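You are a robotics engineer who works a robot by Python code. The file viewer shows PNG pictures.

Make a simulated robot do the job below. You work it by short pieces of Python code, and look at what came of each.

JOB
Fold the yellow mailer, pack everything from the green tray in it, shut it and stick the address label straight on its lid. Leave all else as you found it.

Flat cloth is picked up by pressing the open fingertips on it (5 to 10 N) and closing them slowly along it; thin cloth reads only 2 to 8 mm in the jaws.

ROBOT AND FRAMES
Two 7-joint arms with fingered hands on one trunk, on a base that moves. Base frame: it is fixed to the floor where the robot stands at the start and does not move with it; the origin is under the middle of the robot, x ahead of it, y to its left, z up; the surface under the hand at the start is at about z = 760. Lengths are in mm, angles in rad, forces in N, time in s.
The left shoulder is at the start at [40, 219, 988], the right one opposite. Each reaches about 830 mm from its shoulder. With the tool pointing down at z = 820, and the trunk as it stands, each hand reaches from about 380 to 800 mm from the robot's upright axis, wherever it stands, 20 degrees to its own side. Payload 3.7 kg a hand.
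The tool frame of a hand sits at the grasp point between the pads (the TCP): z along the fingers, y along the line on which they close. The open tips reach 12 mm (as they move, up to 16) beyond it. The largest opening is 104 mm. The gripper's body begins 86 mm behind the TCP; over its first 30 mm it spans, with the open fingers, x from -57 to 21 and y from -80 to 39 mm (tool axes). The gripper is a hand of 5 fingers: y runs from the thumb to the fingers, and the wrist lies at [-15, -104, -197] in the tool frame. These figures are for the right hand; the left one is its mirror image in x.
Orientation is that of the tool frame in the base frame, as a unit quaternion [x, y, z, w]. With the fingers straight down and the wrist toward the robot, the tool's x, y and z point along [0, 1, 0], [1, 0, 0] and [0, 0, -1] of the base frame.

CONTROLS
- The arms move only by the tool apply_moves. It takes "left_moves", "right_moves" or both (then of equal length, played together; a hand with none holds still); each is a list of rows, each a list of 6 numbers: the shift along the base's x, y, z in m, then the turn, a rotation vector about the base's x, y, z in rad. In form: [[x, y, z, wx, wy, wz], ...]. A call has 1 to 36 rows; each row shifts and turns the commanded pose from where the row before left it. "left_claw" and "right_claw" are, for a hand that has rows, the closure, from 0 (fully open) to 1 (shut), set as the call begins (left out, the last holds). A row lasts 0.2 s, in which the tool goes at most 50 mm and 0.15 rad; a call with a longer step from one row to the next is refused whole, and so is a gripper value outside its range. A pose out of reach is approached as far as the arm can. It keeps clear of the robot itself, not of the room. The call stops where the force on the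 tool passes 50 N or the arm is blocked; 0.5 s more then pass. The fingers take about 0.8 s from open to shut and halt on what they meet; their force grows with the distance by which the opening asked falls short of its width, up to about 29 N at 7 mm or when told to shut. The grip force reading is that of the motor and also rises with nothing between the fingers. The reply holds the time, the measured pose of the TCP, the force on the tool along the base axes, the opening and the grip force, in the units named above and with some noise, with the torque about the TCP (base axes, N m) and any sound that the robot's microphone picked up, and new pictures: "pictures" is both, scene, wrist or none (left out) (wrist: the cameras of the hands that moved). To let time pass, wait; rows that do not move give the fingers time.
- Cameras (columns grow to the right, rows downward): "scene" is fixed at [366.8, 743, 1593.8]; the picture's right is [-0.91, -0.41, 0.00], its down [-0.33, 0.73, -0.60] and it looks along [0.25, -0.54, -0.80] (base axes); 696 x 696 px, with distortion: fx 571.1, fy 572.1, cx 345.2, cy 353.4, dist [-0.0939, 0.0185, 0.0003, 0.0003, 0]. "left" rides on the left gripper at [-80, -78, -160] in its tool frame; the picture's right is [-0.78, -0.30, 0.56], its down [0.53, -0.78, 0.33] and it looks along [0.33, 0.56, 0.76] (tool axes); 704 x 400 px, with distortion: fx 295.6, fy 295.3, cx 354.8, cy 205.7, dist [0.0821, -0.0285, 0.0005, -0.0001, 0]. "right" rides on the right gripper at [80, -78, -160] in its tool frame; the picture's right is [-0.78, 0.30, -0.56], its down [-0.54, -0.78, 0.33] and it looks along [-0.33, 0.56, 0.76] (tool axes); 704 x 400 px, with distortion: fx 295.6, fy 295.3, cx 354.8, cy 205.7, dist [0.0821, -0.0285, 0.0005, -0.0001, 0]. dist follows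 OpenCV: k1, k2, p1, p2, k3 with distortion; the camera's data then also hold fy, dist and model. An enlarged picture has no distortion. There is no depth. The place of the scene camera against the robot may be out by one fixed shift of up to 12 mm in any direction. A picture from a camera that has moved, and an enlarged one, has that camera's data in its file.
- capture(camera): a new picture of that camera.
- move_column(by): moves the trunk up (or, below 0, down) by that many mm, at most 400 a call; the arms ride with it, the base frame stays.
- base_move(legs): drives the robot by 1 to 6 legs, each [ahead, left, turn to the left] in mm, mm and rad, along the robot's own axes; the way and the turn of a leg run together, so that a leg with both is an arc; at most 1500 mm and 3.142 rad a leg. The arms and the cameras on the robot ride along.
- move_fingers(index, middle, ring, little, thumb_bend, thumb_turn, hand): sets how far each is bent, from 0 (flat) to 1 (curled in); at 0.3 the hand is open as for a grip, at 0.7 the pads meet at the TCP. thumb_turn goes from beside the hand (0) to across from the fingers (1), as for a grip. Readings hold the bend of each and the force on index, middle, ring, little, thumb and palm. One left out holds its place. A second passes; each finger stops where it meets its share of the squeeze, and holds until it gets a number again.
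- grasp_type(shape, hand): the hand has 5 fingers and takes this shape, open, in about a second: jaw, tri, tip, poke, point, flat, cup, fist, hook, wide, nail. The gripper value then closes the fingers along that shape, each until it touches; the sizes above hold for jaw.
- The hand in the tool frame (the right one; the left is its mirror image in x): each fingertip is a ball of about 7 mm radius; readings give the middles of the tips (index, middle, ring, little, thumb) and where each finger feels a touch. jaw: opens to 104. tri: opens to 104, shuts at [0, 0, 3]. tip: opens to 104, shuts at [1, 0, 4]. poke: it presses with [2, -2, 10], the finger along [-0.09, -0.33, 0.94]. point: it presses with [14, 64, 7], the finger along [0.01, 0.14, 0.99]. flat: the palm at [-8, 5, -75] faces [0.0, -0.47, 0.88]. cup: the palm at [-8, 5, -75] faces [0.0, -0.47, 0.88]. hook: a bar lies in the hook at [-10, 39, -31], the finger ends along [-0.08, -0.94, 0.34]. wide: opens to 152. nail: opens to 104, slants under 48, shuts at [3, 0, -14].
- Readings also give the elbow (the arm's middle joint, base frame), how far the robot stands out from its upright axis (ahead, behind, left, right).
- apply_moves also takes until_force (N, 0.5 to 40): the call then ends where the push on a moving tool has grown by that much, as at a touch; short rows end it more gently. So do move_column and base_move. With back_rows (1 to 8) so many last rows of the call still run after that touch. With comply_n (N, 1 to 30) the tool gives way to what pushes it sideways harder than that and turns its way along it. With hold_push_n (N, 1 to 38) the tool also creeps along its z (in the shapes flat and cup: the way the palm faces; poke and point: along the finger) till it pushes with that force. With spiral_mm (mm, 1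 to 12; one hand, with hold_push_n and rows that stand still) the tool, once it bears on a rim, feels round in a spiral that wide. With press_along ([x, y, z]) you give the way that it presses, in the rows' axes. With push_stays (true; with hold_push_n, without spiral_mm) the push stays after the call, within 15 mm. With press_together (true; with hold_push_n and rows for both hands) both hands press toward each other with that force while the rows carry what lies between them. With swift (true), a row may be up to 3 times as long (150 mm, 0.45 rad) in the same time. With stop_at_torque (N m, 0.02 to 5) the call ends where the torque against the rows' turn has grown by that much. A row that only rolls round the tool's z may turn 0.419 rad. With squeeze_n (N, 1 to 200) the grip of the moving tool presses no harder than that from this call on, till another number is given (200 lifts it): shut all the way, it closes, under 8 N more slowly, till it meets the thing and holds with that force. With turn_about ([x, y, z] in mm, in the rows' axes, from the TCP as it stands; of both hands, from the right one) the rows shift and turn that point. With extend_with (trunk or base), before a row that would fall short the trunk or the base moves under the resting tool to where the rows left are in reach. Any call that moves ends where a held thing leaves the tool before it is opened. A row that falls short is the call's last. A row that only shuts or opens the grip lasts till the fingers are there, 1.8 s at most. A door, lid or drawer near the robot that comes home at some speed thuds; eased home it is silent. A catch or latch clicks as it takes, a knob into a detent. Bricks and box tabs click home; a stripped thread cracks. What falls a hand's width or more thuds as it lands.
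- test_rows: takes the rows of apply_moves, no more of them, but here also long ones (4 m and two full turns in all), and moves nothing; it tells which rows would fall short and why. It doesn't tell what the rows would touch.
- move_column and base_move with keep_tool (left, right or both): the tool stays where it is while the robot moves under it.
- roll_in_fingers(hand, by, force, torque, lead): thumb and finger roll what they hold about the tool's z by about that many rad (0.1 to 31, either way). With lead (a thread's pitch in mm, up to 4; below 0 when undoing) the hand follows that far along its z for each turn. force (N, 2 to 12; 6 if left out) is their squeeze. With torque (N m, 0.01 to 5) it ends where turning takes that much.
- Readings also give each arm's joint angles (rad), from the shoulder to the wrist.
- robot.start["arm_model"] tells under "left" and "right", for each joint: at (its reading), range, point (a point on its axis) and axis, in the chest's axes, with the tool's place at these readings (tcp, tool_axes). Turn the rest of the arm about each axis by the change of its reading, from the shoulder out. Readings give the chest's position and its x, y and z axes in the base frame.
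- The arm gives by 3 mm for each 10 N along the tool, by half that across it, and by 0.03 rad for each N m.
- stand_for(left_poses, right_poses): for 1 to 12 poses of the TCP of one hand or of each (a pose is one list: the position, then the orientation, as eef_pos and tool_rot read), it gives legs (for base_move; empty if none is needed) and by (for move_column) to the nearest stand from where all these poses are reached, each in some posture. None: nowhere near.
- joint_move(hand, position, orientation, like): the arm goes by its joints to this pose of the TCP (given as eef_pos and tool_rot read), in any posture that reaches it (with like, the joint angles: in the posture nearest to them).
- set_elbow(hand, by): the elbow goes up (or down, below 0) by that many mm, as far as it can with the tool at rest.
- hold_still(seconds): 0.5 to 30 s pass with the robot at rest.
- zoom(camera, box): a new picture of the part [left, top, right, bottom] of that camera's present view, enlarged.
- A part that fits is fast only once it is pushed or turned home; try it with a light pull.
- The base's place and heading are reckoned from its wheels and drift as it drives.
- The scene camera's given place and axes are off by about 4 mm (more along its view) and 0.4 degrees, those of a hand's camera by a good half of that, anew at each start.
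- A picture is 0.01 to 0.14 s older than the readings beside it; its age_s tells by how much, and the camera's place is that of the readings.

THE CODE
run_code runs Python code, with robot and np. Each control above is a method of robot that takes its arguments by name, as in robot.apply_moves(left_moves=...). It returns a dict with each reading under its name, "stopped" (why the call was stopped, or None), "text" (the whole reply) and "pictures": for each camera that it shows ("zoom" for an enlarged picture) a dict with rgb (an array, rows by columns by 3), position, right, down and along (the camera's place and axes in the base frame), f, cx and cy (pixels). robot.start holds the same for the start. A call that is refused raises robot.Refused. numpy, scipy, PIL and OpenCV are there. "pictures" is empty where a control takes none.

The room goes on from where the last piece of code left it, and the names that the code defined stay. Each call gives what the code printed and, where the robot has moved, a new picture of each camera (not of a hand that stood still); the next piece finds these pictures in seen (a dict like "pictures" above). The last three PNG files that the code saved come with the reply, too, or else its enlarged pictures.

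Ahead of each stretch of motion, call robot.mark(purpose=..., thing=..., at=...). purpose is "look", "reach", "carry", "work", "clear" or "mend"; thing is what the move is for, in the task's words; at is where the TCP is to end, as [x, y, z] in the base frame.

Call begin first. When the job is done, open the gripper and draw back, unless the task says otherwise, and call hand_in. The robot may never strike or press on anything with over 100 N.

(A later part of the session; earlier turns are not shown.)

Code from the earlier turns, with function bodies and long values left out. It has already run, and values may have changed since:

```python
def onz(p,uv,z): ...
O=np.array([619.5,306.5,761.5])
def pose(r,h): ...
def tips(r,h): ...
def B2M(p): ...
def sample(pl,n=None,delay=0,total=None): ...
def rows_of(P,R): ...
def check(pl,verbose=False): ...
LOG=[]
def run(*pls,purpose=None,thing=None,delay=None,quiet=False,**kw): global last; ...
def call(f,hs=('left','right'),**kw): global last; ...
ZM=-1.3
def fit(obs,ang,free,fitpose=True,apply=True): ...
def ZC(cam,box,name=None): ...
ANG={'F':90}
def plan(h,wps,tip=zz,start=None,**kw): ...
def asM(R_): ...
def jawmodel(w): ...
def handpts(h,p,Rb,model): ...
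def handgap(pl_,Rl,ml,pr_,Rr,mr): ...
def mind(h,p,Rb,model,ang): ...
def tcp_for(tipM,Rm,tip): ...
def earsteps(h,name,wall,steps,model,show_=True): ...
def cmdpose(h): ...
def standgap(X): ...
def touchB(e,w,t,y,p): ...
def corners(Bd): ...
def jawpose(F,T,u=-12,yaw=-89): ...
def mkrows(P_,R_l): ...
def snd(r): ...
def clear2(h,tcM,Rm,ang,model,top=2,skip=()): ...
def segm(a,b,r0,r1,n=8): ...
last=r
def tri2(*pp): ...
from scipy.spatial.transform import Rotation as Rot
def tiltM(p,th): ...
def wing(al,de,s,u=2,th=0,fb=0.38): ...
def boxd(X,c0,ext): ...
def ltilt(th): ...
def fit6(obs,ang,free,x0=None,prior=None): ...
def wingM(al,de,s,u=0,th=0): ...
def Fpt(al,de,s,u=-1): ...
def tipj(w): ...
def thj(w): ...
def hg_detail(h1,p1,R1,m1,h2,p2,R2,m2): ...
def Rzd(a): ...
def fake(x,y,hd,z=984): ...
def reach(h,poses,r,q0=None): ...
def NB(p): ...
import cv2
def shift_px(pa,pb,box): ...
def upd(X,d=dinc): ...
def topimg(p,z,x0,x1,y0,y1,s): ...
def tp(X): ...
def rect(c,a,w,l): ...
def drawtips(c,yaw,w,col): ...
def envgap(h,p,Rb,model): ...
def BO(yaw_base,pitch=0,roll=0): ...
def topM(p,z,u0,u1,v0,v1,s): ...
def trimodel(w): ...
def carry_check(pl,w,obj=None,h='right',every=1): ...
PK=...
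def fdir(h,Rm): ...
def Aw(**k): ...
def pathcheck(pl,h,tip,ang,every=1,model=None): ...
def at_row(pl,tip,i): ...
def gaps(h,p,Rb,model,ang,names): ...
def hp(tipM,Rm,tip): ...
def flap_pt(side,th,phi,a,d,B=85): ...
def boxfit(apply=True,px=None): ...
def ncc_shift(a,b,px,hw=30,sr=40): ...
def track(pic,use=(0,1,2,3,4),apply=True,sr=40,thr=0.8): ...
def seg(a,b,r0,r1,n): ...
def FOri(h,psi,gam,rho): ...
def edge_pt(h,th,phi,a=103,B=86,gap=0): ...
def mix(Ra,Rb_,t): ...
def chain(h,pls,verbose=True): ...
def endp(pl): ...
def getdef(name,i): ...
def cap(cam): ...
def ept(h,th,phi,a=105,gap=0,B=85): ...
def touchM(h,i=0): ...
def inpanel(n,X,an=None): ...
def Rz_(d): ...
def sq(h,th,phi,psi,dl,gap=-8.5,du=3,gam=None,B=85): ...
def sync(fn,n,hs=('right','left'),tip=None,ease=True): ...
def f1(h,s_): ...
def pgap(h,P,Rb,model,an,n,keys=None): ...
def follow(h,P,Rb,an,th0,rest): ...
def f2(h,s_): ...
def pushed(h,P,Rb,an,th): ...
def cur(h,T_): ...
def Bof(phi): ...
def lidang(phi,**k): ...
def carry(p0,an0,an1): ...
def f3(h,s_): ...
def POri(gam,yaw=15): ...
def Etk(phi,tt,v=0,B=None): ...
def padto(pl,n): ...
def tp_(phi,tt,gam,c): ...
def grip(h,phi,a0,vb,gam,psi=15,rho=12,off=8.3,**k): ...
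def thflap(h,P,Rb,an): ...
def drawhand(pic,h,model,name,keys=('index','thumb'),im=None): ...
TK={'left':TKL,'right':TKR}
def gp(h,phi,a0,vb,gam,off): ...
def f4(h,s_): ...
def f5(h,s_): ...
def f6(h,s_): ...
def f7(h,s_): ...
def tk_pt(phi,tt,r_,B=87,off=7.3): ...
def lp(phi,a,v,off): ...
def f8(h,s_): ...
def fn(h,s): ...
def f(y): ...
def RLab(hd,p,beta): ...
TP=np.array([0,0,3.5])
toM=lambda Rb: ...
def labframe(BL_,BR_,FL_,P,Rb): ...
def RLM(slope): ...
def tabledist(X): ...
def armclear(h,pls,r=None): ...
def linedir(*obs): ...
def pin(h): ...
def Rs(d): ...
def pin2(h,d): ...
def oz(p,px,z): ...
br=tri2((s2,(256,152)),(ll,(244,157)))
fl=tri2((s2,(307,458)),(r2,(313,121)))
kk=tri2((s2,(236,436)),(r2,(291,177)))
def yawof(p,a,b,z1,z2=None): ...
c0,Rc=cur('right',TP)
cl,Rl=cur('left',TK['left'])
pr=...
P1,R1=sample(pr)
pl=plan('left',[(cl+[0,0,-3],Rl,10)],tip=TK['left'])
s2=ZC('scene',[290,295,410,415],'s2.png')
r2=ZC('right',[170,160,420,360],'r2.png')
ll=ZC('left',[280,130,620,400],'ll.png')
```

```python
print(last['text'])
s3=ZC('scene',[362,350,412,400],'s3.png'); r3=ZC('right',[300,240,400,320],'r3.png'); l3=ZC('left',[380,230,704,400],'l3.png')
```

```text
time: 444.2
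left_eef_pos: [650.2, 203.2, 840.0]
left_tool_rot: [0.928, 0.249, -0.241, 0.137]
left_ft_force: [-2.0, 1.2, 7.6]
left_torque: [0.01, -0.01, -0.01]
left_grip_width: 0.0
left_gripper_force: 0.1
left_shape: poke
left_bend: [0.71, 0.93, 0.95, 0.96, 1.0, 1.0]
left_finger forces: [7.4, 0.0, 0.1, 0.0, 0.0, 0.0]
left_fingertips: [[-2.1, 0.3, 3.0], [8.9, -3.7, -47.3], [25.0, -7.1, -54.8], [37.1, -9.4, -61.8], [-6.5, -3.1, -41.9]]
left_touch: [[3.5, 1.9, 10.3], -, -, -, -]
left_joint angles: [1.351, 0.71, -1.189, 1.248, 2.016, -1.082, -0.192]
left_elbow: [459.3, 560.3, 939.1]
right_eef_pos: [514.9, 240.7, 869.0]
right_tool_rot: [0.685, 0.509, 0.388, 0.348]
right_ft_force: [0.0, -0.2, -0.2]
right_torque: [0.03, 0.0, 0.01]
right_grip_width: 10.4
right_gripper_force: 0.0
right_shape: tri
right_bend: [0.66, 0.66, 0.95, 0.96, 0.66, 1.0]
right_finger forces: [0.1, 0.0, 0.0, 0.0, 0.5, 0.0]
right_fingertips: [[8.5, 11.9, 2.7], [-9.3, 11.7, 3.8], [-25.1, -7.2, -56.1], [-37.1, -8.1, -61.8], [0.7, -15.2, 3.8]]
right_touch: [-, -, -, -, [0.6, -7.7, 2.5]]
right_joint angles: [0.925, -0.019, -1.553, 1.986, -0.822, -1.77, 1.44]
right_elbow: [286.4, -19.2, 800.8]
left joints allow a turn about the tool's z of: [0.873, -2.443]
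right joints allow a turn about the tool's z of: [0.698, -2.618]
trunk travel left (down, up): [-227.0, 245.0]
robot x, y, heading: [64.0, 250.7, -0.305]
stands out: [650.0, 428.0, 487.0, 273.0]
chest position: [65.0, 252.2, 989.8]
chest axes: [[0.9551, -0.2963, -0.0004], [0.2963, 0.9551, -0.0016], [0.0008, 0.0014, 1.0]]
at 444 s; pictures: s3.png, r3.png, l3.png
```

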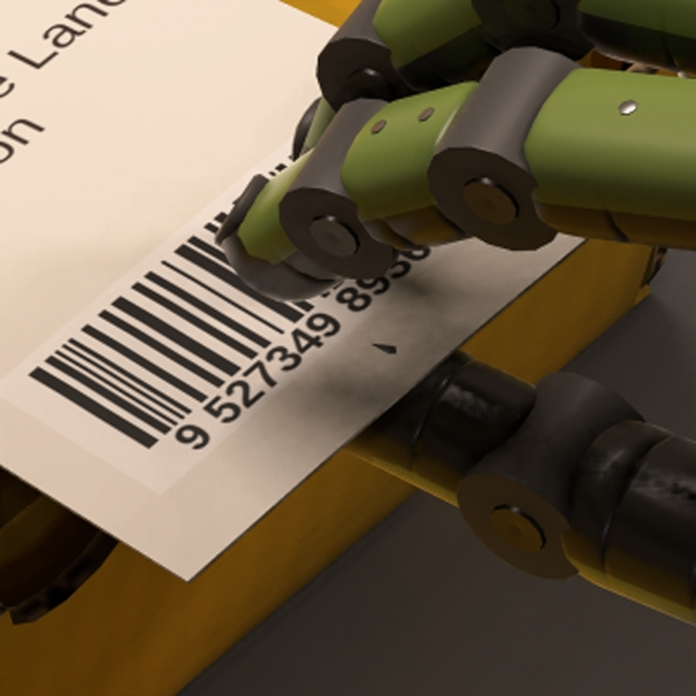

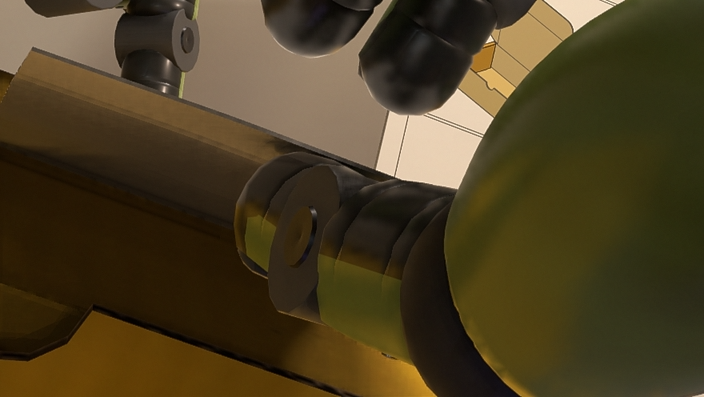

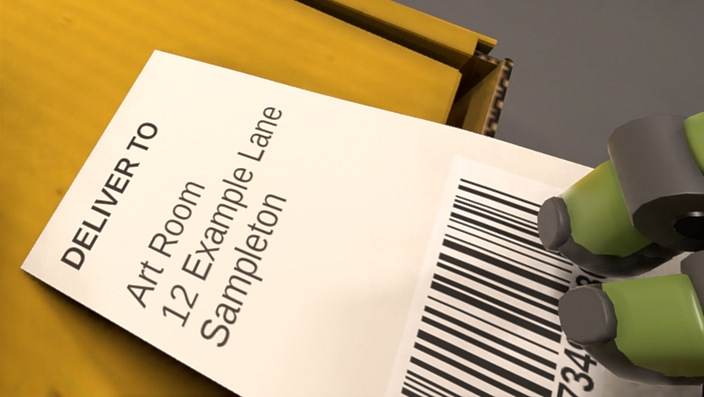

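```python
bl=tri2((s2,(216,399)),(ll,(268,319))); br=tri2((s2,(400,254)),(ll,(355,176))); fl=tri2((s2,(496,560)),(r2,(331,180))); kk=tri2((s2,(407,506)),(r2,(309,218)))
for n_,x in (('BL',bl),('BR',br),('FL',fl),('kink',kk)): print(n_,B2M(x[0]),x[1])
d=B2M(kk[0])-B2M(fl[0]); print('front strip',np.linalg.norm(d),np.degrees(np.arcsin(d[2]/np.linalg.norm(d))))
d=B2M(bl[0])-B2M(kk[0]); print('rest',np.linalg.norm(d),np.degrees(np.arcsin(d[2]/np.linalg.norm(d))))
d=B2M(bl[0])-B2M(br[0]); print('yaw',np.degrees(np.arctan2(d[1],d[0]))-90,'roll',np.degrees(np.arcsin(d[2]/76)))
T=touchM('right',4); print('thumb touch',T,'ball',B2M(tips(last,'right')[4]))
e=(B2M(kk[0])-B2M(fl[0])); e/=np.linalg.norm(e); print('from front edge',(T-B2M(fl[0]))@e)
sa=ZC('scene',[270,285,430,465],'sa.png')
print(last['right_elbow'],tabledist(np.array(last['right_elbow'])))
e1=ZC('scene',[480,270,620,410],'e1.png')
```

```text
BL [-2.7 13.1 68.8] [1.1, 1.1]
BR [  0.9 -65.7  61.6] [1.3, 1.3]
FL [-111.    10.6  102.1] [0.7, 0.7]
kink [-75.2   9.9  83.5] [3.8, 3.8]
front strip 40.40113288099188 -27.334637099681284
rest 73.97805962629903 -11.451730872792291
yaw 2.654752538803848 roll 5.44562614880366
thumb touch [-102.3  -30.    98.7] ball [-104.8  -29.1   91.5]
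from front edge 10.083063618648687
[286.4, -19.2, 800.8] 61.37858092209365
at 444 s; pictures: sa.png, e1.png
```

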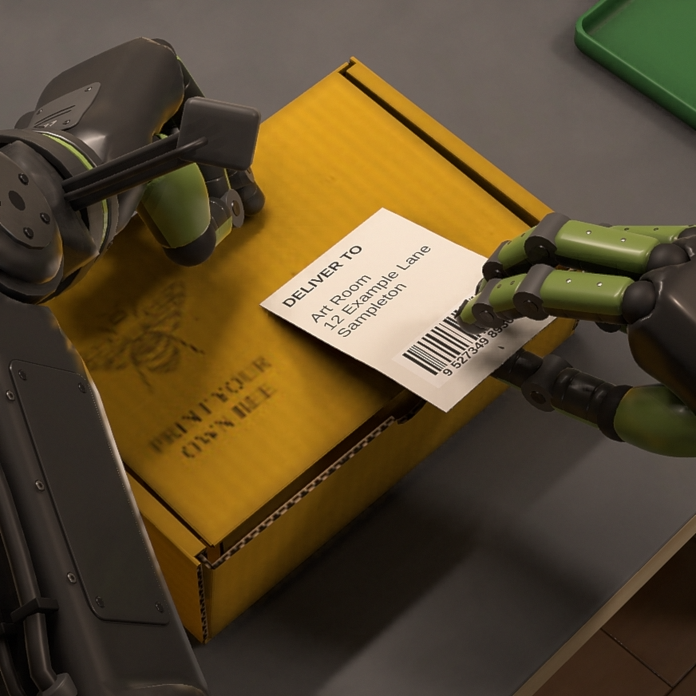

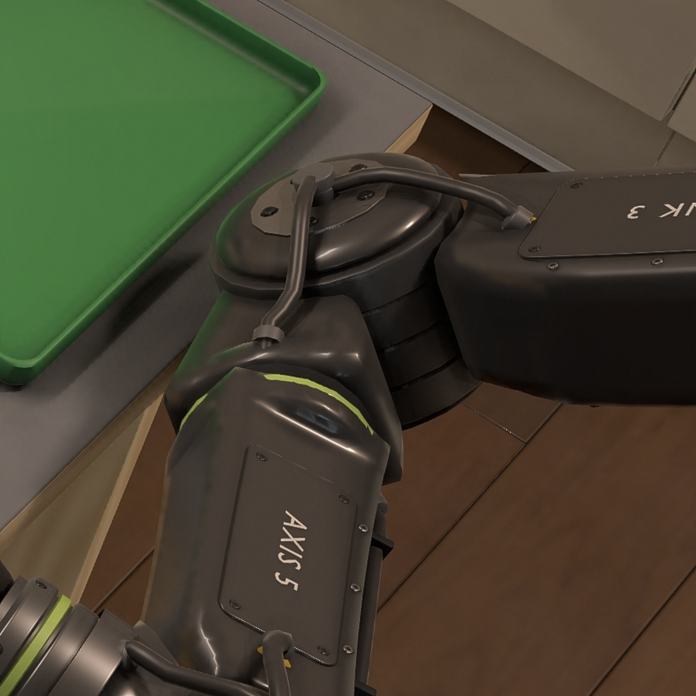

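```python
print([ (r['time'],r['right_finger forces'],r['right_ft_force']) for r in LOG[-8:]])
r_=robot.hold_still(seconds=0.6); print(r_['right_finger forces'],r_['right_ft_force'],r_['right_touch'],r_['left_ft_force'])
cl,Rl=cur('left',TK['left'])
pl=plan('left',[(cl+[0,0,20],Rl,35)],tip=TK['left']); P2,R2=sample(pl); rw=rows_of(P2,R2); print(len(rw))
robot.mark(purpose='mend',thing='address label',at=[float(a) for a in np.round(pose(last,'right')[0])])
call('apply_moves',left_moves=rw,right_moves=[[0]*6]*len(rw),right_claw=1.0)
call('set_elbow',hs=('right',),hand='right',by=50)
print(last['right_elbow'],tabledist(np.array(last['right_elbow'])),last['right_touch'],last['right_fingertips'])
s2=ZC('scene',[290,295,410,415],'s2.png'); r2=ZC('right',[170,160,420,360],'r2.png'); ll=ZC('left',[280,130,620,400],'ll.png')
```

```text
[(428.5, [0.0, 0.0, 0.1, 0.0, 0.0, 0.1], [-0.2, 0.5, 0.2]), (430.7, [4.2, 7.6, 0.0, 0.0, 7.3, 0.0], [1.5, -0.8, 4.2]), (433.4, [2.8, 2.4, 0.0, 0.1, 5.6, 0.1], [-0.5, 0.1, 0.0]), (437.4, [3.0, 2.2, 0.0, 0.0, 5.7, 0.1], [-0.9, -0.6, -0.3]), (438.5, [3.1, 2.2, 0.0, 0.1, 5.8, 0.0], [0.4, 0.5, 0.1]), (441.0, [2.7, 2.6, 0.0, 0.1, 5.4, 0.1], [-1.4, -0.4, -0.4]), (441.8, [3.0, 2.4, 0.1, 0.0, 5.3, 0.0], [-0.1, 0.6, 0.1]), (444.2, [0.1, 0.0, 0.0, 0.0, 0.5, 0.0], [0.0, -0.2, -0.2])]
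[0.1, 0.1, 0.0, 0.0, 0.5, 0.0] [0.0, 0.2, -0.5] [None, None, None, None, [1.8, -8.0, 0.6]] [-2.3, 0.9, 7.1]
3
t 445.9 stopped None
left tcpM [ 40.5 -16.6  93. ] F(M) [-0.7  0.1  0.5] w 0.0 ff [0.0, 0.0, 0.1, 0.0, 0.0, 0.0] q [1.381, 0.71, -1.18, 1.251, 2.011, -1.108, -0.159] idxM [ 39.7 -20.2  91.6]
right tcpM [-100.3  -31.4  106.3] F(M) [ 0.6 -0.3 -0.6] w 5.9 ff [2.0, 1.6, 0.0, 0.1, 3.0, 0.0] q [0.925, -0.019, -1.555, 1.988, -0.824, -1.77, 1.44] idxM [-97.1 -22.6 109.8]
>> left joints allow a turn about the tool's z of: [0.873, -2.443]
>> right joints allow a turn about the tool's z of: [0.698, -2.618]
t 446.9 stopped None
right tcpM [-100.3  -31.5  106.2] F(M) [ 0.8 -0.2  0. ] w 1.4 ff [3.5, 3.4, 0.0, 0.1, 6.1, 0.0] q [1.11, -0.028, -1.689, 1.988, -0.67, -1.906, 1.593] idxM [-98.  -22.7 108.7]
[313.3, -25.9, 843.8] 85.7679411522889 [[8.2, -2.2, 2.2], [-9.2, -3.4, 2.3], None, None, [0.2, -3.0, 2.1]] [[8.5, 2.7, 3.1], [-8.9, 3.1, 2.9], [-24.8, -6.4, -64.0], [-36.1, -6.2, -70.0], [0.0, -9.7, 2.1]]
at 447 s; pictures: scene, right, left, s2.png, r2.png, ll.png
```

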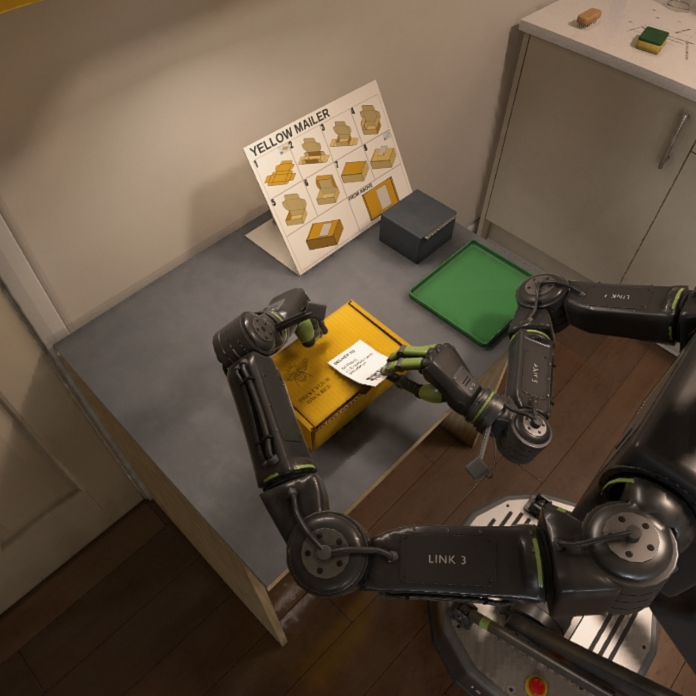

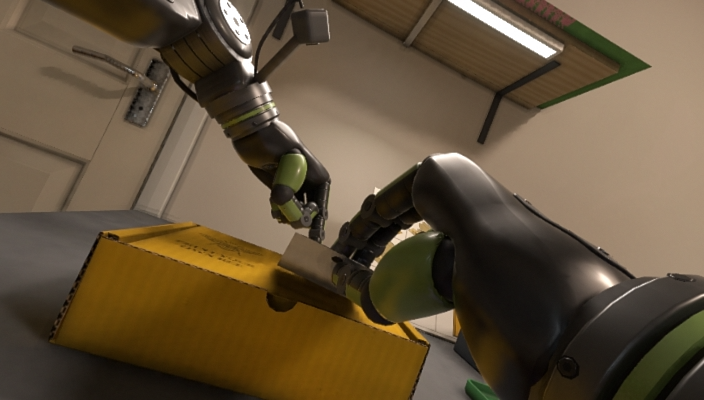

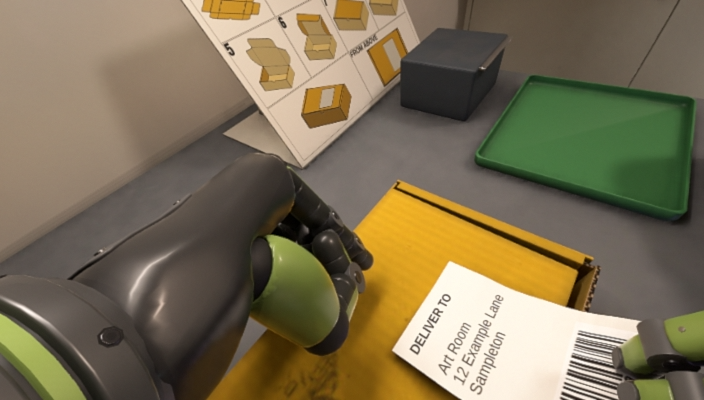

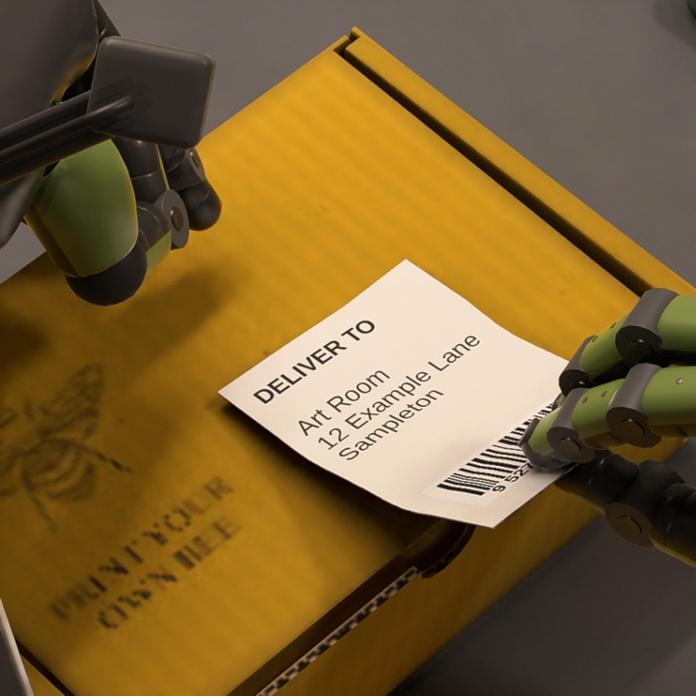

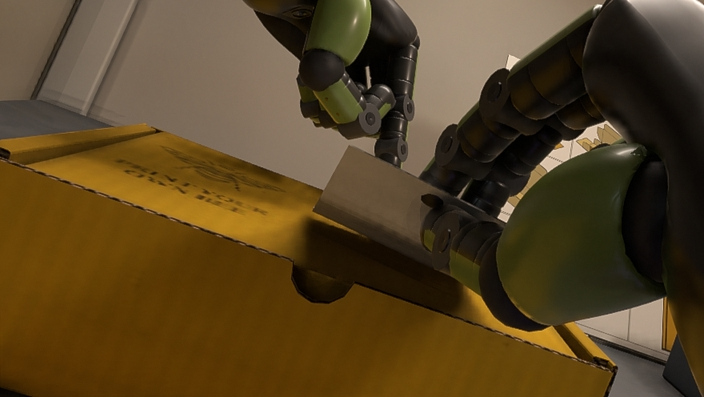

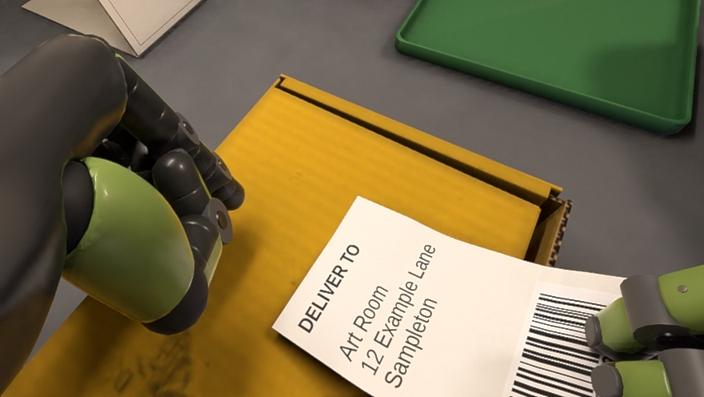

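```python
sa=ZC('scene',[270,285,430,465],'sa.png'); l4=ZC('left',[380,240,704,400],'l4.png'); r4=ZC('right',[265,222,385,312],'r4.png')
bl=tri2((s2,(218,392)),(ll,(272,327))); br=tri2((s2,(405,259)),(ll,(360,196))); fl=tri2((s2,(492,527)),(r2,(349,146))); kk=tri2((s2,(408,510)),(r2,(312,210)))
for n_,x in (('BL',bl),('BR',br),('FL',fl),('kink',kk)): print(n_,B2M(x[0]),x[1])
for nm,o in (('front',[(s2,(492,527),(572,463)),(r2,(349,146),(420,176))]),('far',[(s2,(218,392),(405,259)),(ll,(272,327),(360,196))]),('back edge',[(s2,(210,130),(335,47)),(r2,(175,138),(330,190))])):
    d,s_=linedir(*o); print(nm,'yaw',np.degrees(np.arctan2(d[1],d[0]))-90,'roll',np.degrees(np.arcsin(d[2])),s_)
```

```text
BL [-4.6 12.3 73.8] [0.1, 0.1]
BR [ -7.1 -60.   73.1] [0.3, 0.3]
FL [-107.2    8.6  112.1] [0.4, 0.4]
kink [-76.7  10.1  85.3] [2.5, 2.5]
front yaw -0.08103985600970987 roll 2.0767631166804636 [1.2 0.7]
far yaw -1.9478642022824744 roll 0.4208538862928266 [1.4 0.2]
back edge yaw -3.79926081208518 roll -2.1466352634749515 [1.3 0.6]
at 447 s; pictures: sa.png, l4.png, r4.png
```

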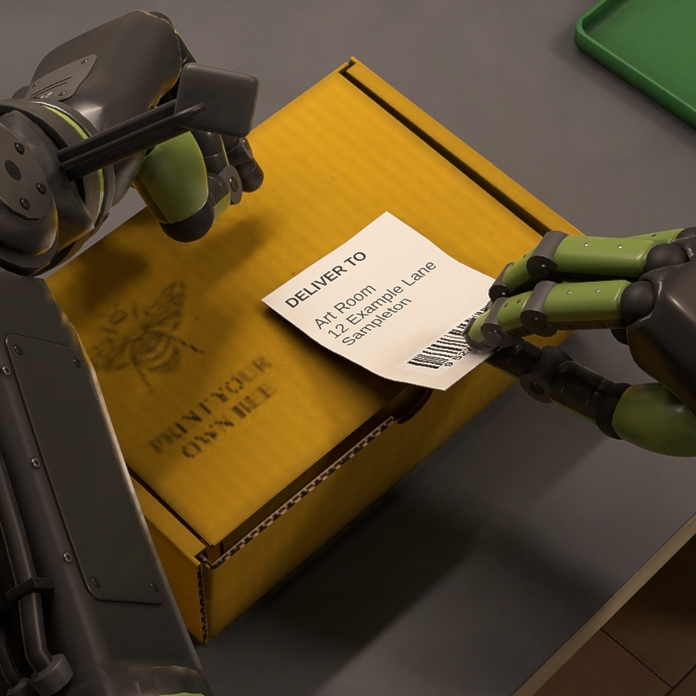

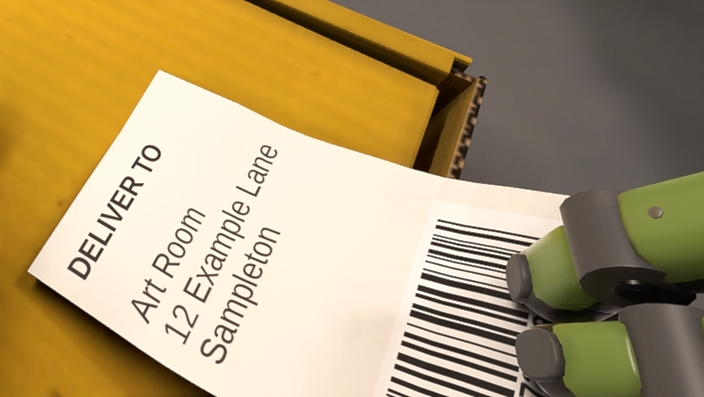

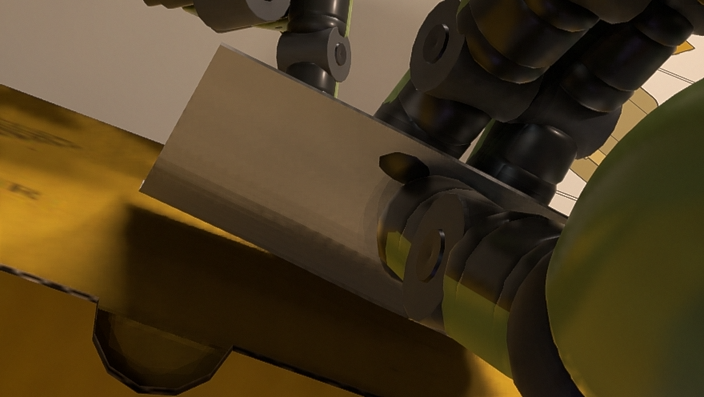

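```python
l5=ZC('left',[385,250,535,400],'l5.png'); s5=ZC('scene',[322,334,382,394],'s5.png')
def outline(p,th=140,eps=1.5):
    g=cv2.GaussianBlur(p['rgb'][:,:,2],(3,3),0); m=(g>th).astype(np.uint8); m=cv2.morphologyEx(m,cv2.MORPH_CLOSE,np.ones((5,5),np.uint8))
    cs,_=cv2.findContours(m,cv2.RETR_EXTERNAL,cv2.CHAIN_APPROX_NONE); c=max(cs,key=cv2.contourArea); return cv2.approxPolyDP(c,eps,True)[:,0]
print(l5['rgb'].shape,outline(l5,130).tolist()); print(outline(s5,100).tolist()); print(outline(l4,130).tolist())
```

```text
(397, 704, 3) [[173, 268], [174, 271], [304, 361], [355, 393], [356, 396], [635, 396], [608, 386], [608, 380], [613, 380], [649, 393], [650, 396], [673, 396], [614, 376], [609, 373], [611, 366], [616, 366], [644, 377], [697, 393], [698, 396], [703, 396], [703, 385], [653, 371], [615, 357], [615, 353], [620, 352], [703, 379], [703, 373], [653, 359], [617, 346], [617, 342], [622, 341], [703, 366], [703, 345], [655, 333], [624, 322], [625, 316], [633, 316], [659, 325], [703, 336], [703, 333], [659, 322], [659, 318], [664, 317], [703, 327], [703, 319], [700, 318], [703, 310], [662, 301], [633, 291], [634, 286], [640, 286], [665, 294], [703, 302], [703, 294], [668, 287], [637, 277], [638, 272], [646, 272], [703, 286], [703, 229], [700, 228], [700, 224], [703, 223], [703, 165], [664, 159], [630, 150], [500, 109], [421, 71], [330, 32], [327, 32], [278, 111]]
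[[65, 332], [245, 467], [370, 532], [402, 551], [435, 566], [463, 574], [493, 578], [617, 604], [695, 544], [695, 495], [687, 490], [683, 475], [690, 474], [685, 466], [653, 460], [654, 455], [679, 459], [677, 452], [674, 450], [674, 445], [666, 440], [650, 439], [629, 433], [630, 428], [639, 427], [668, 434], [692, 395], [695, 394], [695, 236], [658, 219], [624, 197], [564, 149], [442, 66], [316, 162], [190, 245]]
[[28, 270], [137, 347], [212, 393], [213, 396], [429, 396], [421, 393], [422, 388], [441, 393], [442, 396], [471, 396], [423, 380], [423, 374], [484, 393], [485, 396], [504, 396], [398, 360], [398, 353], [404, 353], [513, 389], [514, 396], [518, 396], [520, 382], [524, 381], [519, 368], [518, 371], [512, 371], [474, 358], [474, 354], [479, 353], [518, 365], [514, 347], [412, 317], [410, 311], [420, 311], [515, 338], [514, 336], [503, 333], [504, 328], [520, 332], [529, 328], [529, 324], [521, 326], [513, 323], [514, 318], [520, 318], [419, 291], [418, 286], [424, 285], [450, 293], [513, 307], [510, 301], [422, 279], [421, 274], [428, 273], [508, 292], [505, 270], [503, 269], [503, 265], [507, 263], [507, 258], [511, 253], [526, 253], [550, 231], [563, 224], [559, 206], [569, 195], [456, 180], [414, 170], [306, 136], [235, 102], [159, 70], [121, 131]]
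at 447 s; pictures: l5.png, s5.png
```

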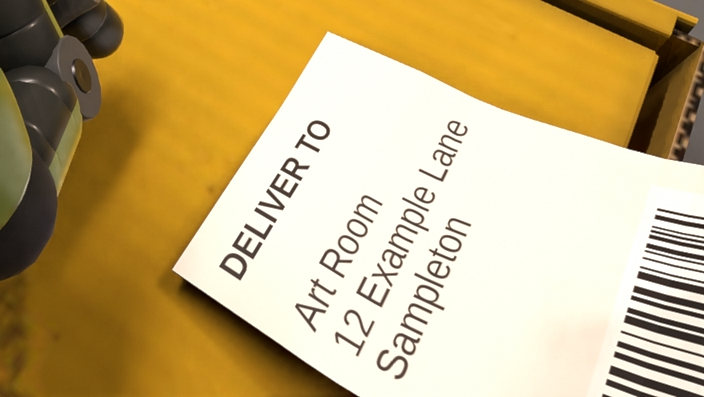

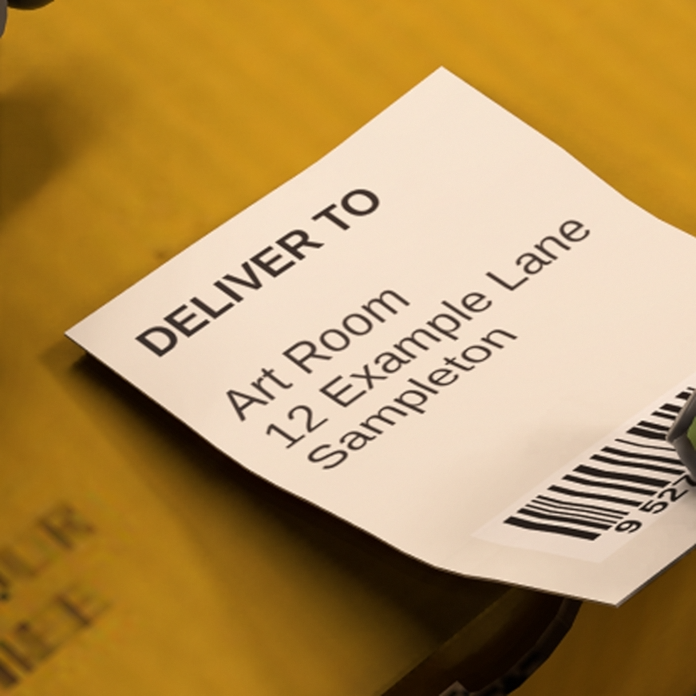

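```python
fl=tri2((s5,(617,604)),(r4,(221,44))); kk=tri2((s5,(435,566)),(r4,(141,190)))
print('FL',B2M(fl[0]),fl[1],'kink',B2M(kk[0]),kk[1]); d=B2M(kk[0])-B2M(fl[0]); print(np.linalg.norm(d),np.degrees(np.arcsin(d[2]/np.linalg.norm(d))),np.degrees(np.arctan2(d[1],d[0])))
d,s_=linedir((s5,(617,604),(695,544)),(r4,(221,44),(375,118))); print('front yaw',np.degrees(np.arctan2(d[1],d[0]))-90,'roll',np.degrees(np.arcsin(d[2])))
d,s_=linedir((s5,(422,493),(690,304)),(r4,(141,190),(400,312))); print('(rough) kink yaw',np.degrees(np.arctan2(d[1],d[0]))-90,'roll',np.degrees(np.arcsin(d[2])))
for z in (67.5,69,71,73): print(z,oz(s5,(65,332),z),oz(l5,(173,269),z),'|',oz(s5,(442,66),z),oz(l5,(328,32),z))
obs=[(sa,'oL',(-75.4,183.5),ZM,(199,561)),(sa,'oL',(-75.4,115.1),ZM,(205,641)),(sa,'lid',(286.6,105.1),ZM,(214,546)),
     (sa,'oR',(75.4,-183.5),ZM,(353,57)),(l4,'lid',(286.6,-105.1),ZM,(437,89)),(l4,'oR',(-75.4,-183.5),ZM,(470,61)),(ll,'oR',(75.4,-183.5),ZM,(283,75))]
y=fit(obs,dict(ANG),['lid'],True,False)
print(cur('right',TP)[0],B2M(tips(last,'right')[4]))
```

```text
FL [-107.8    8.7  112.6] [0.4, 0.4] kink [-74.9  10.   84.7] [2.0, 2.0]
43.17413264400858 -40.23157689703541 2.2617481231555012
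front yaw 0.07149104637611003 roll 4.82623467646385
(rough) kink yaw -1.0996559244324544 roll 5.2269185651740235
67.5 [-1.1  9.4 67.5] [-3.7 10.6 67.5] | [ -4.2 -63.8  67.5] [ -5.4 -62.7  67.5]
69 [-1.9 10.1 69. ] [-4. 11. 69.] | [ -5. -63.  69.] [ -5.7 -61.8  69. ]
71 [-3. 11. 71.] [-4.3 11.4 71. ] | [ -6.1 -61.8  71. ] [ -6.  -60.6  71. ]
73 [-4.1 12.  73. ] [-4.6 11.8 73. ] | [ -7.1 -60.7  73. ] [ -6.3 -59.4  73. ]
shift(M) [-3.4 -1.3  0. ] turn deg -0.5 {'lid': 91.5} res mm [ 0.2  0.4  0.5  0.3 -1.4  0.5  0.7  0.7 -0.  -0.5  0.6 -0.2 -1.  -1.7]
[-97.5 -30.8 103.8] [-103.2  -30.4   96.8]
at 447 s; pictures: scene
```

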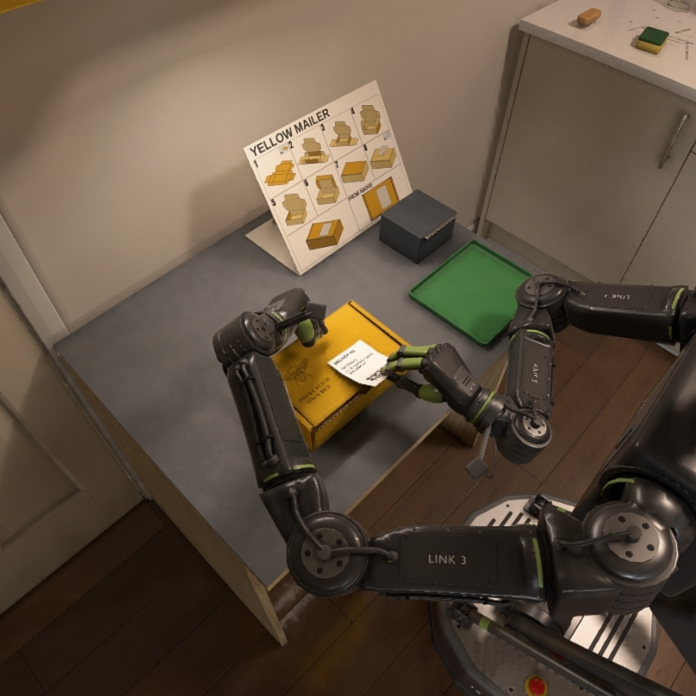

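```python
y=fit(obs,ANG,['lid'],True,True); ANG['lid']=90.3
c0,Rc=cur('right',TP); m0=B2M(pose(last,'right')[0]+pose(last,'right')[1]@TP); off=c0-m0; print(c0,m0)
Rn=Rot.from_euler('y',-2,degrees=True).as_matrix()@Rot.from_euler('z',-0.6,degrees=True).as_matrix()@Rot.from_euler('x',-4.8,degrees=True).as_matrix()@Rc
pr=plan('right',[(c0+[14,2,24],mix(Rc,Rn,0.4),60),(np.array([-48,-24,147.]),mix(Rc,Rn,0.9),80),(np.array([-15,-21.3,147.]),Rn,60)],tip=TP,spline=True); check(pr)
cl,Rl=cur('left',TK['left']); print(cl)
P1,R1=sample(pr); print([hg_detail('right',a,b.as_matrix(),trimodel(0),'left',*cmdpose('left'),PK)[0] for a,b in zip(P1,R1)])
```

```text
shift(M) [-3.4 -1.3  0. ] turn deg -0.5 {'lid': 91.5} res mm [ 0.2  0.4  0.5  0.3 -1.4  0.5  0.7  0.7 -0.  -0.5  0.6 -0.2 -1.  -1.7]
[-93.8 -30.3 103.8] [-93.6 -30.1 104.6]
right rows 8 margin 0.17 err 0.0 elbow z 786
every row is in reach
right fingertips at the last pose, as now bent (base frame): [[596.0, 227.0, 913.0], [593.0, 210.0, 911.0], [527.0, 204.0, 932.0], [520.0, 194.0, 934.0], [589.0, 221.0, 902.0]]
[ 41.3 -19.   90.3]
[np.float64(105.7), np.float64(100.1), np.float64(94.3), np.float64(86.9), np.float64(77.0), np.float64(66.7), np.float64(58.3), np.float64(50.2), np.float64(43.6)]
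at 447 s; pictures: scene
```

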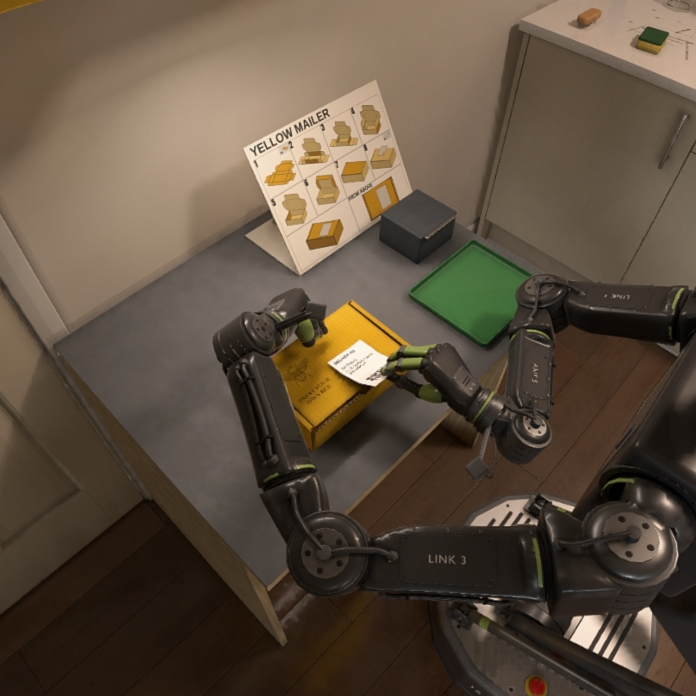

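```python
pl=plan('left',[(np.array([52,38,102.]),Rl,80)],tip=TK['left']); print(pl['n'])
run(pr,padto(pl,pr['n']),purpose='mend',thing='address label')
print(last['right_elbow'])
s2=ZC('scene',[295,305,375,365],'s2.png'); r2=ZC('right',[240,215,400,360],'r2.png'); ll=ZC('left',[340,150,600,340],'ll.png')
```

```text
4
t 448.9 stopped None
right tcpM [-17.7 -21.7 149.1] F(M) [-0.9 -0.4 -0.1] w 0.4 ff [4.0, 3.8, 0.1, 0.0, 7.3, 0.0] q [1.138, 0.01, -1.48, 1.836, -0.604, -1.635, 1.461] idxM [-15.4 -12.7 150.9]
left tcpM [ 56.3  41.4 104.3] F(M) [-0.  -0.2 -0.9] w 0.0 ff [0.0, 0.0, 0.0, 0.0, 0.0, 0.1] q [1.403, 0.719, -1.141, 1.073, 2.063, -1.241, -0.305] idxM [ 55.1  38.2 102.3]
>> left joints allow a turn about the tool's z of: [0.524, -2.269]
>> right joints allow a turn about the tool's z of: [0.873, -2.269]
[317.2, -40.4, 860.4]
at 449 s; pictures: scene, right, left, s2.png, r2.png, ll.png
```

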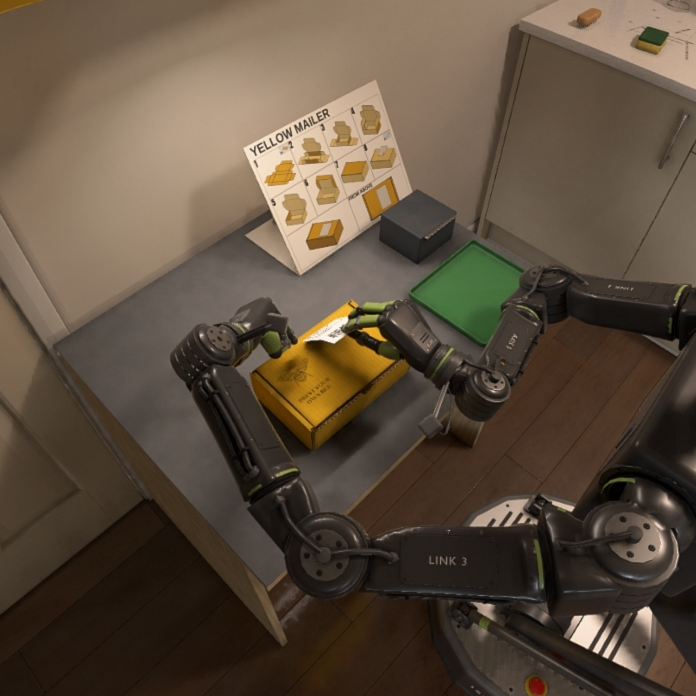

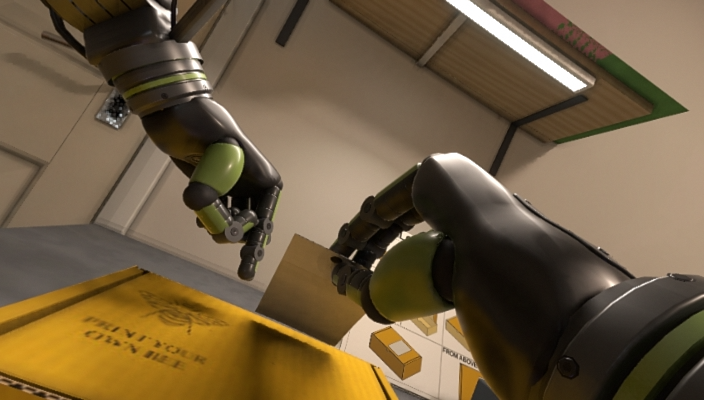

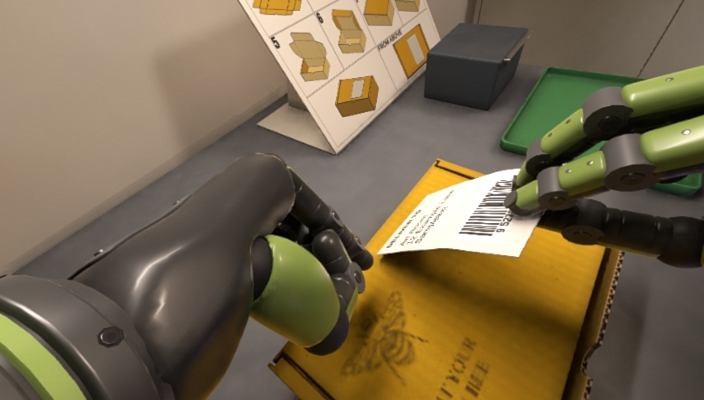

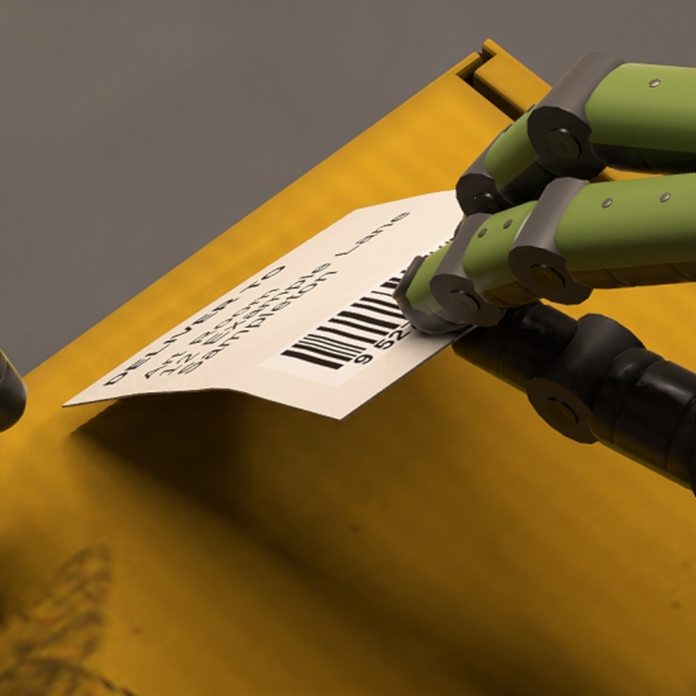

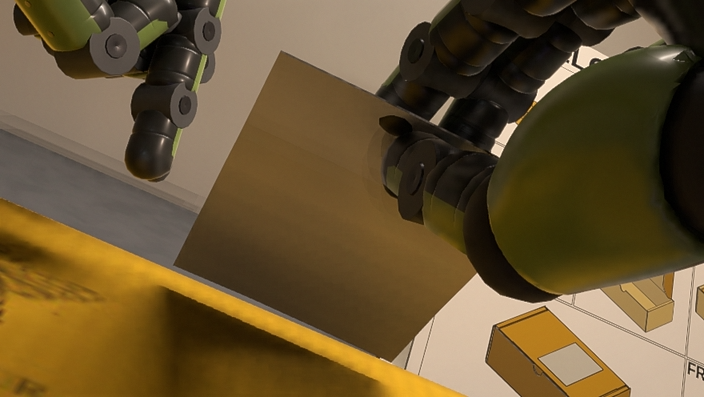

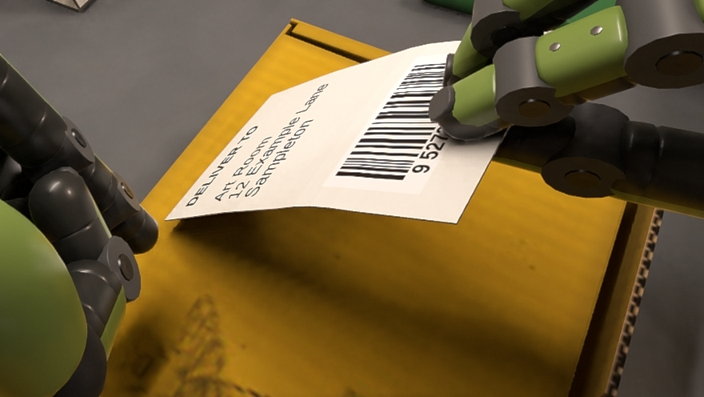

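```python
b=B2M(tri2((s2,(62,406)),(r2,(173,264)),(ll,(165,219)))[0]); r_=B2M(tri2((s2,(356,209)),(r2,(392,362)),(ll,(271,96)))[0]); f_=B2M(tri2((s2,(340,420)),(r2,(281,51)),(ll,(457,223)))[0]); k_=B2M(tri2((s2,(224,388)),(r2,(248,117)),(ll,(305,207)))[0])
print(b,r_,f_,k_,np.linalg.norm(k_-f_),np.linalg.norm(b-k_))
d=b-r_; print('far edge yaw',np.degrees(np.arctan2(d[1],d[0]))-90,np.linalg.norm(d),'roll',np.degrees(np.arcsin(d[2]/76)))
d=b-f_; print('left edge yaw',np.degrees(np.arctan2(d[1],d[0])),np.linalg.norm(d),np.degrees(np.arcsin(d[2]/np.linalg.norm(d))))
d=k_-f_; print('held strip slope',np.degrees(np.arcsin(d[2]/np.linalg.norm(d))))
for nm,o in (('front',[(s2,(340,420),(440,347)),(r2,(281,51),(378,96))]),('far',[(s2,(62,406),(356,209)),(r2,(173,264),(392,362))]),('back edge',[(s2,(24,375),(450,70)),(r2,(0,197),(430,378))])):
    d,s_=linedir(*o); print(nm,'yaw',np.degrees(np.arctan2(d[1],d[0]))-90,'roll',np.degrees(np.arcsin(d[2])),s_)
print('lid back',yawof(s2,(24,375),(450,70),67.8),'wall BR',B2M(tri2((s2,(488,39)),(ll,(293,18)))[0]))
c0,Rc=cur('right',TP); m0=B2M(pose(last,'right')[0]+pose(last,'right')[1]@TP); print(c0,m0)
```

```text
[58.9 17.1 75.5] [ 57.  -58.4  74.3] [-23.3  18.9 150.6] [  8.4  18.8 130.3] 37.585214019037856 74.57999136517478
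far edge yaw -1.4256237543228423 75.58003098126495 roll 0.8705776934576244
left edge yaw -1.2702081126518188 111.32853047887868 -42.420584368197034
held strip slope -32.57639467434338
front yaw -0.8348961715820877 roll -0.7821882052840496 [1.2 0.7]
far yaw -1.702893240878538 roll 0.38694995797759413 [1.3 0.5]
back edge yaw 0.13300457509490116 roll -0.22580324223948872 [1.3 0.5]
lid back (array([75.3, 13.4, 67.8]), array([  75.9, -103.1,   67.8]), 0.28) wall BR [  76.5 -115.1   66.2]
[-15.4 -21.3 146.9] [-14.6 -20.9 147.6]
at 449 s; pictures: scene
```

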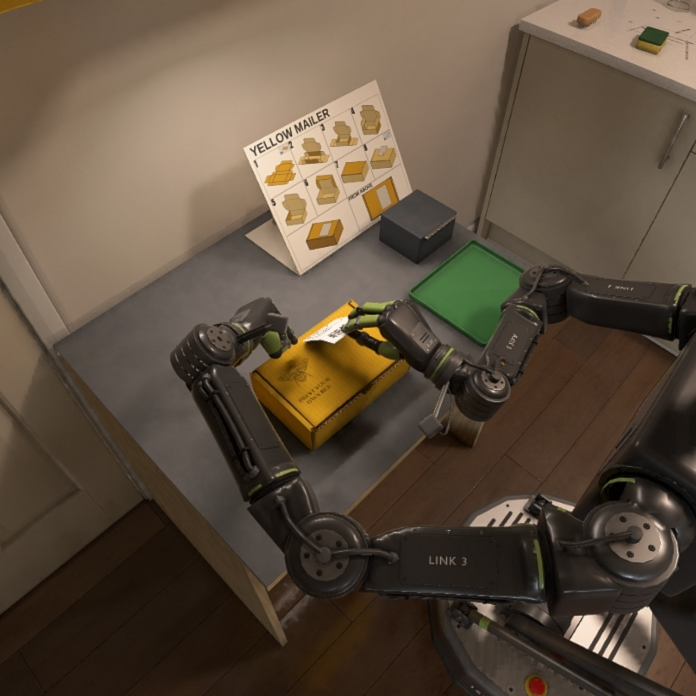

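```python
off=c0-m0; KO=np.array([22.1,0,-17.8])
Rn=Rot.from_euler('z',1.6,degrees=True).as_matrix()@Rot.from_euler('x',-0.5,degrees=True).as_matrix()@Rc
def pin3(h): return np.array([57.0-np.sqrt(76**2-h*h),-21.6,67.4+h])-KO+off
wp=[(pin3(h),Rn,sp) for h,sp in ((54,25),(41,45),(27,45),(14,40),(2.3,22))]
pr=plan('right',wp,tip=TP,spline=True); print(wp[0][0],wp[-1][0],pr['n'],mind('right',*endp(pr),trimodel(0),ANG))
cl,Rl=cur('left',TK['left'])
pl=plan('left',[(np.array([42,-5,98.]),Rl,60),(np.array([36,-19.5,88.]),Rl,50)],tip=TK['left'],spline=True); print(pl['n'])
run(padto(pr,pr['n']+1),pl,delay={'left':pr['n']+1-pl['n']},purpose='carry',thing='address label')
print(last['right_elbow'])
s2=ZC('scene',[290,295,410,415],'s2.png'); r2=ZC('right',[200,180,420,360],'r2.png'); ll=ZC('left',[280,130,620,380],'ll.png')
```

```text
[-19.4 -22.  138.5] [-41.9 -22.   86.8] 10 thumb/F 4 thumb/lid 6 thumb/tuck 6
6
t 451.5 stopped None
right tcpM [-44.9 -21.9  89.4] F(M) [-0.8 -1.   0.5] w 0.2 ff [4.1, 3.5, 0.0, 0.0, 7.7, 0.0] q [1.038, 0.031, -1.595, 1.847, -0.712, -1.646, 1.538] idxM [-42.9 -12.8  91.1]
left tcpM [ 37.2 -16.8  88.7] F(M) [ 0.2 -0.3 -0.8] w 0.0 ff [0.0, 0.0, 0.0, 0.0, 0.0, 0.1] q [1.379, 0.73, -1.199, 1.286, 2.016, -1.084, -0.15] idxM [ 36.  -20.   86.7]
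>> left joints allow a turn about the tool's z of: [0.873, -2.443]
>> right joints allow a turn about the tool's z of: [0.873, -2.443]
[299.8, -39.8, 828.2]
at 452 s; pictures: scene, right, left, s2.png, r2.png, ll.png
```

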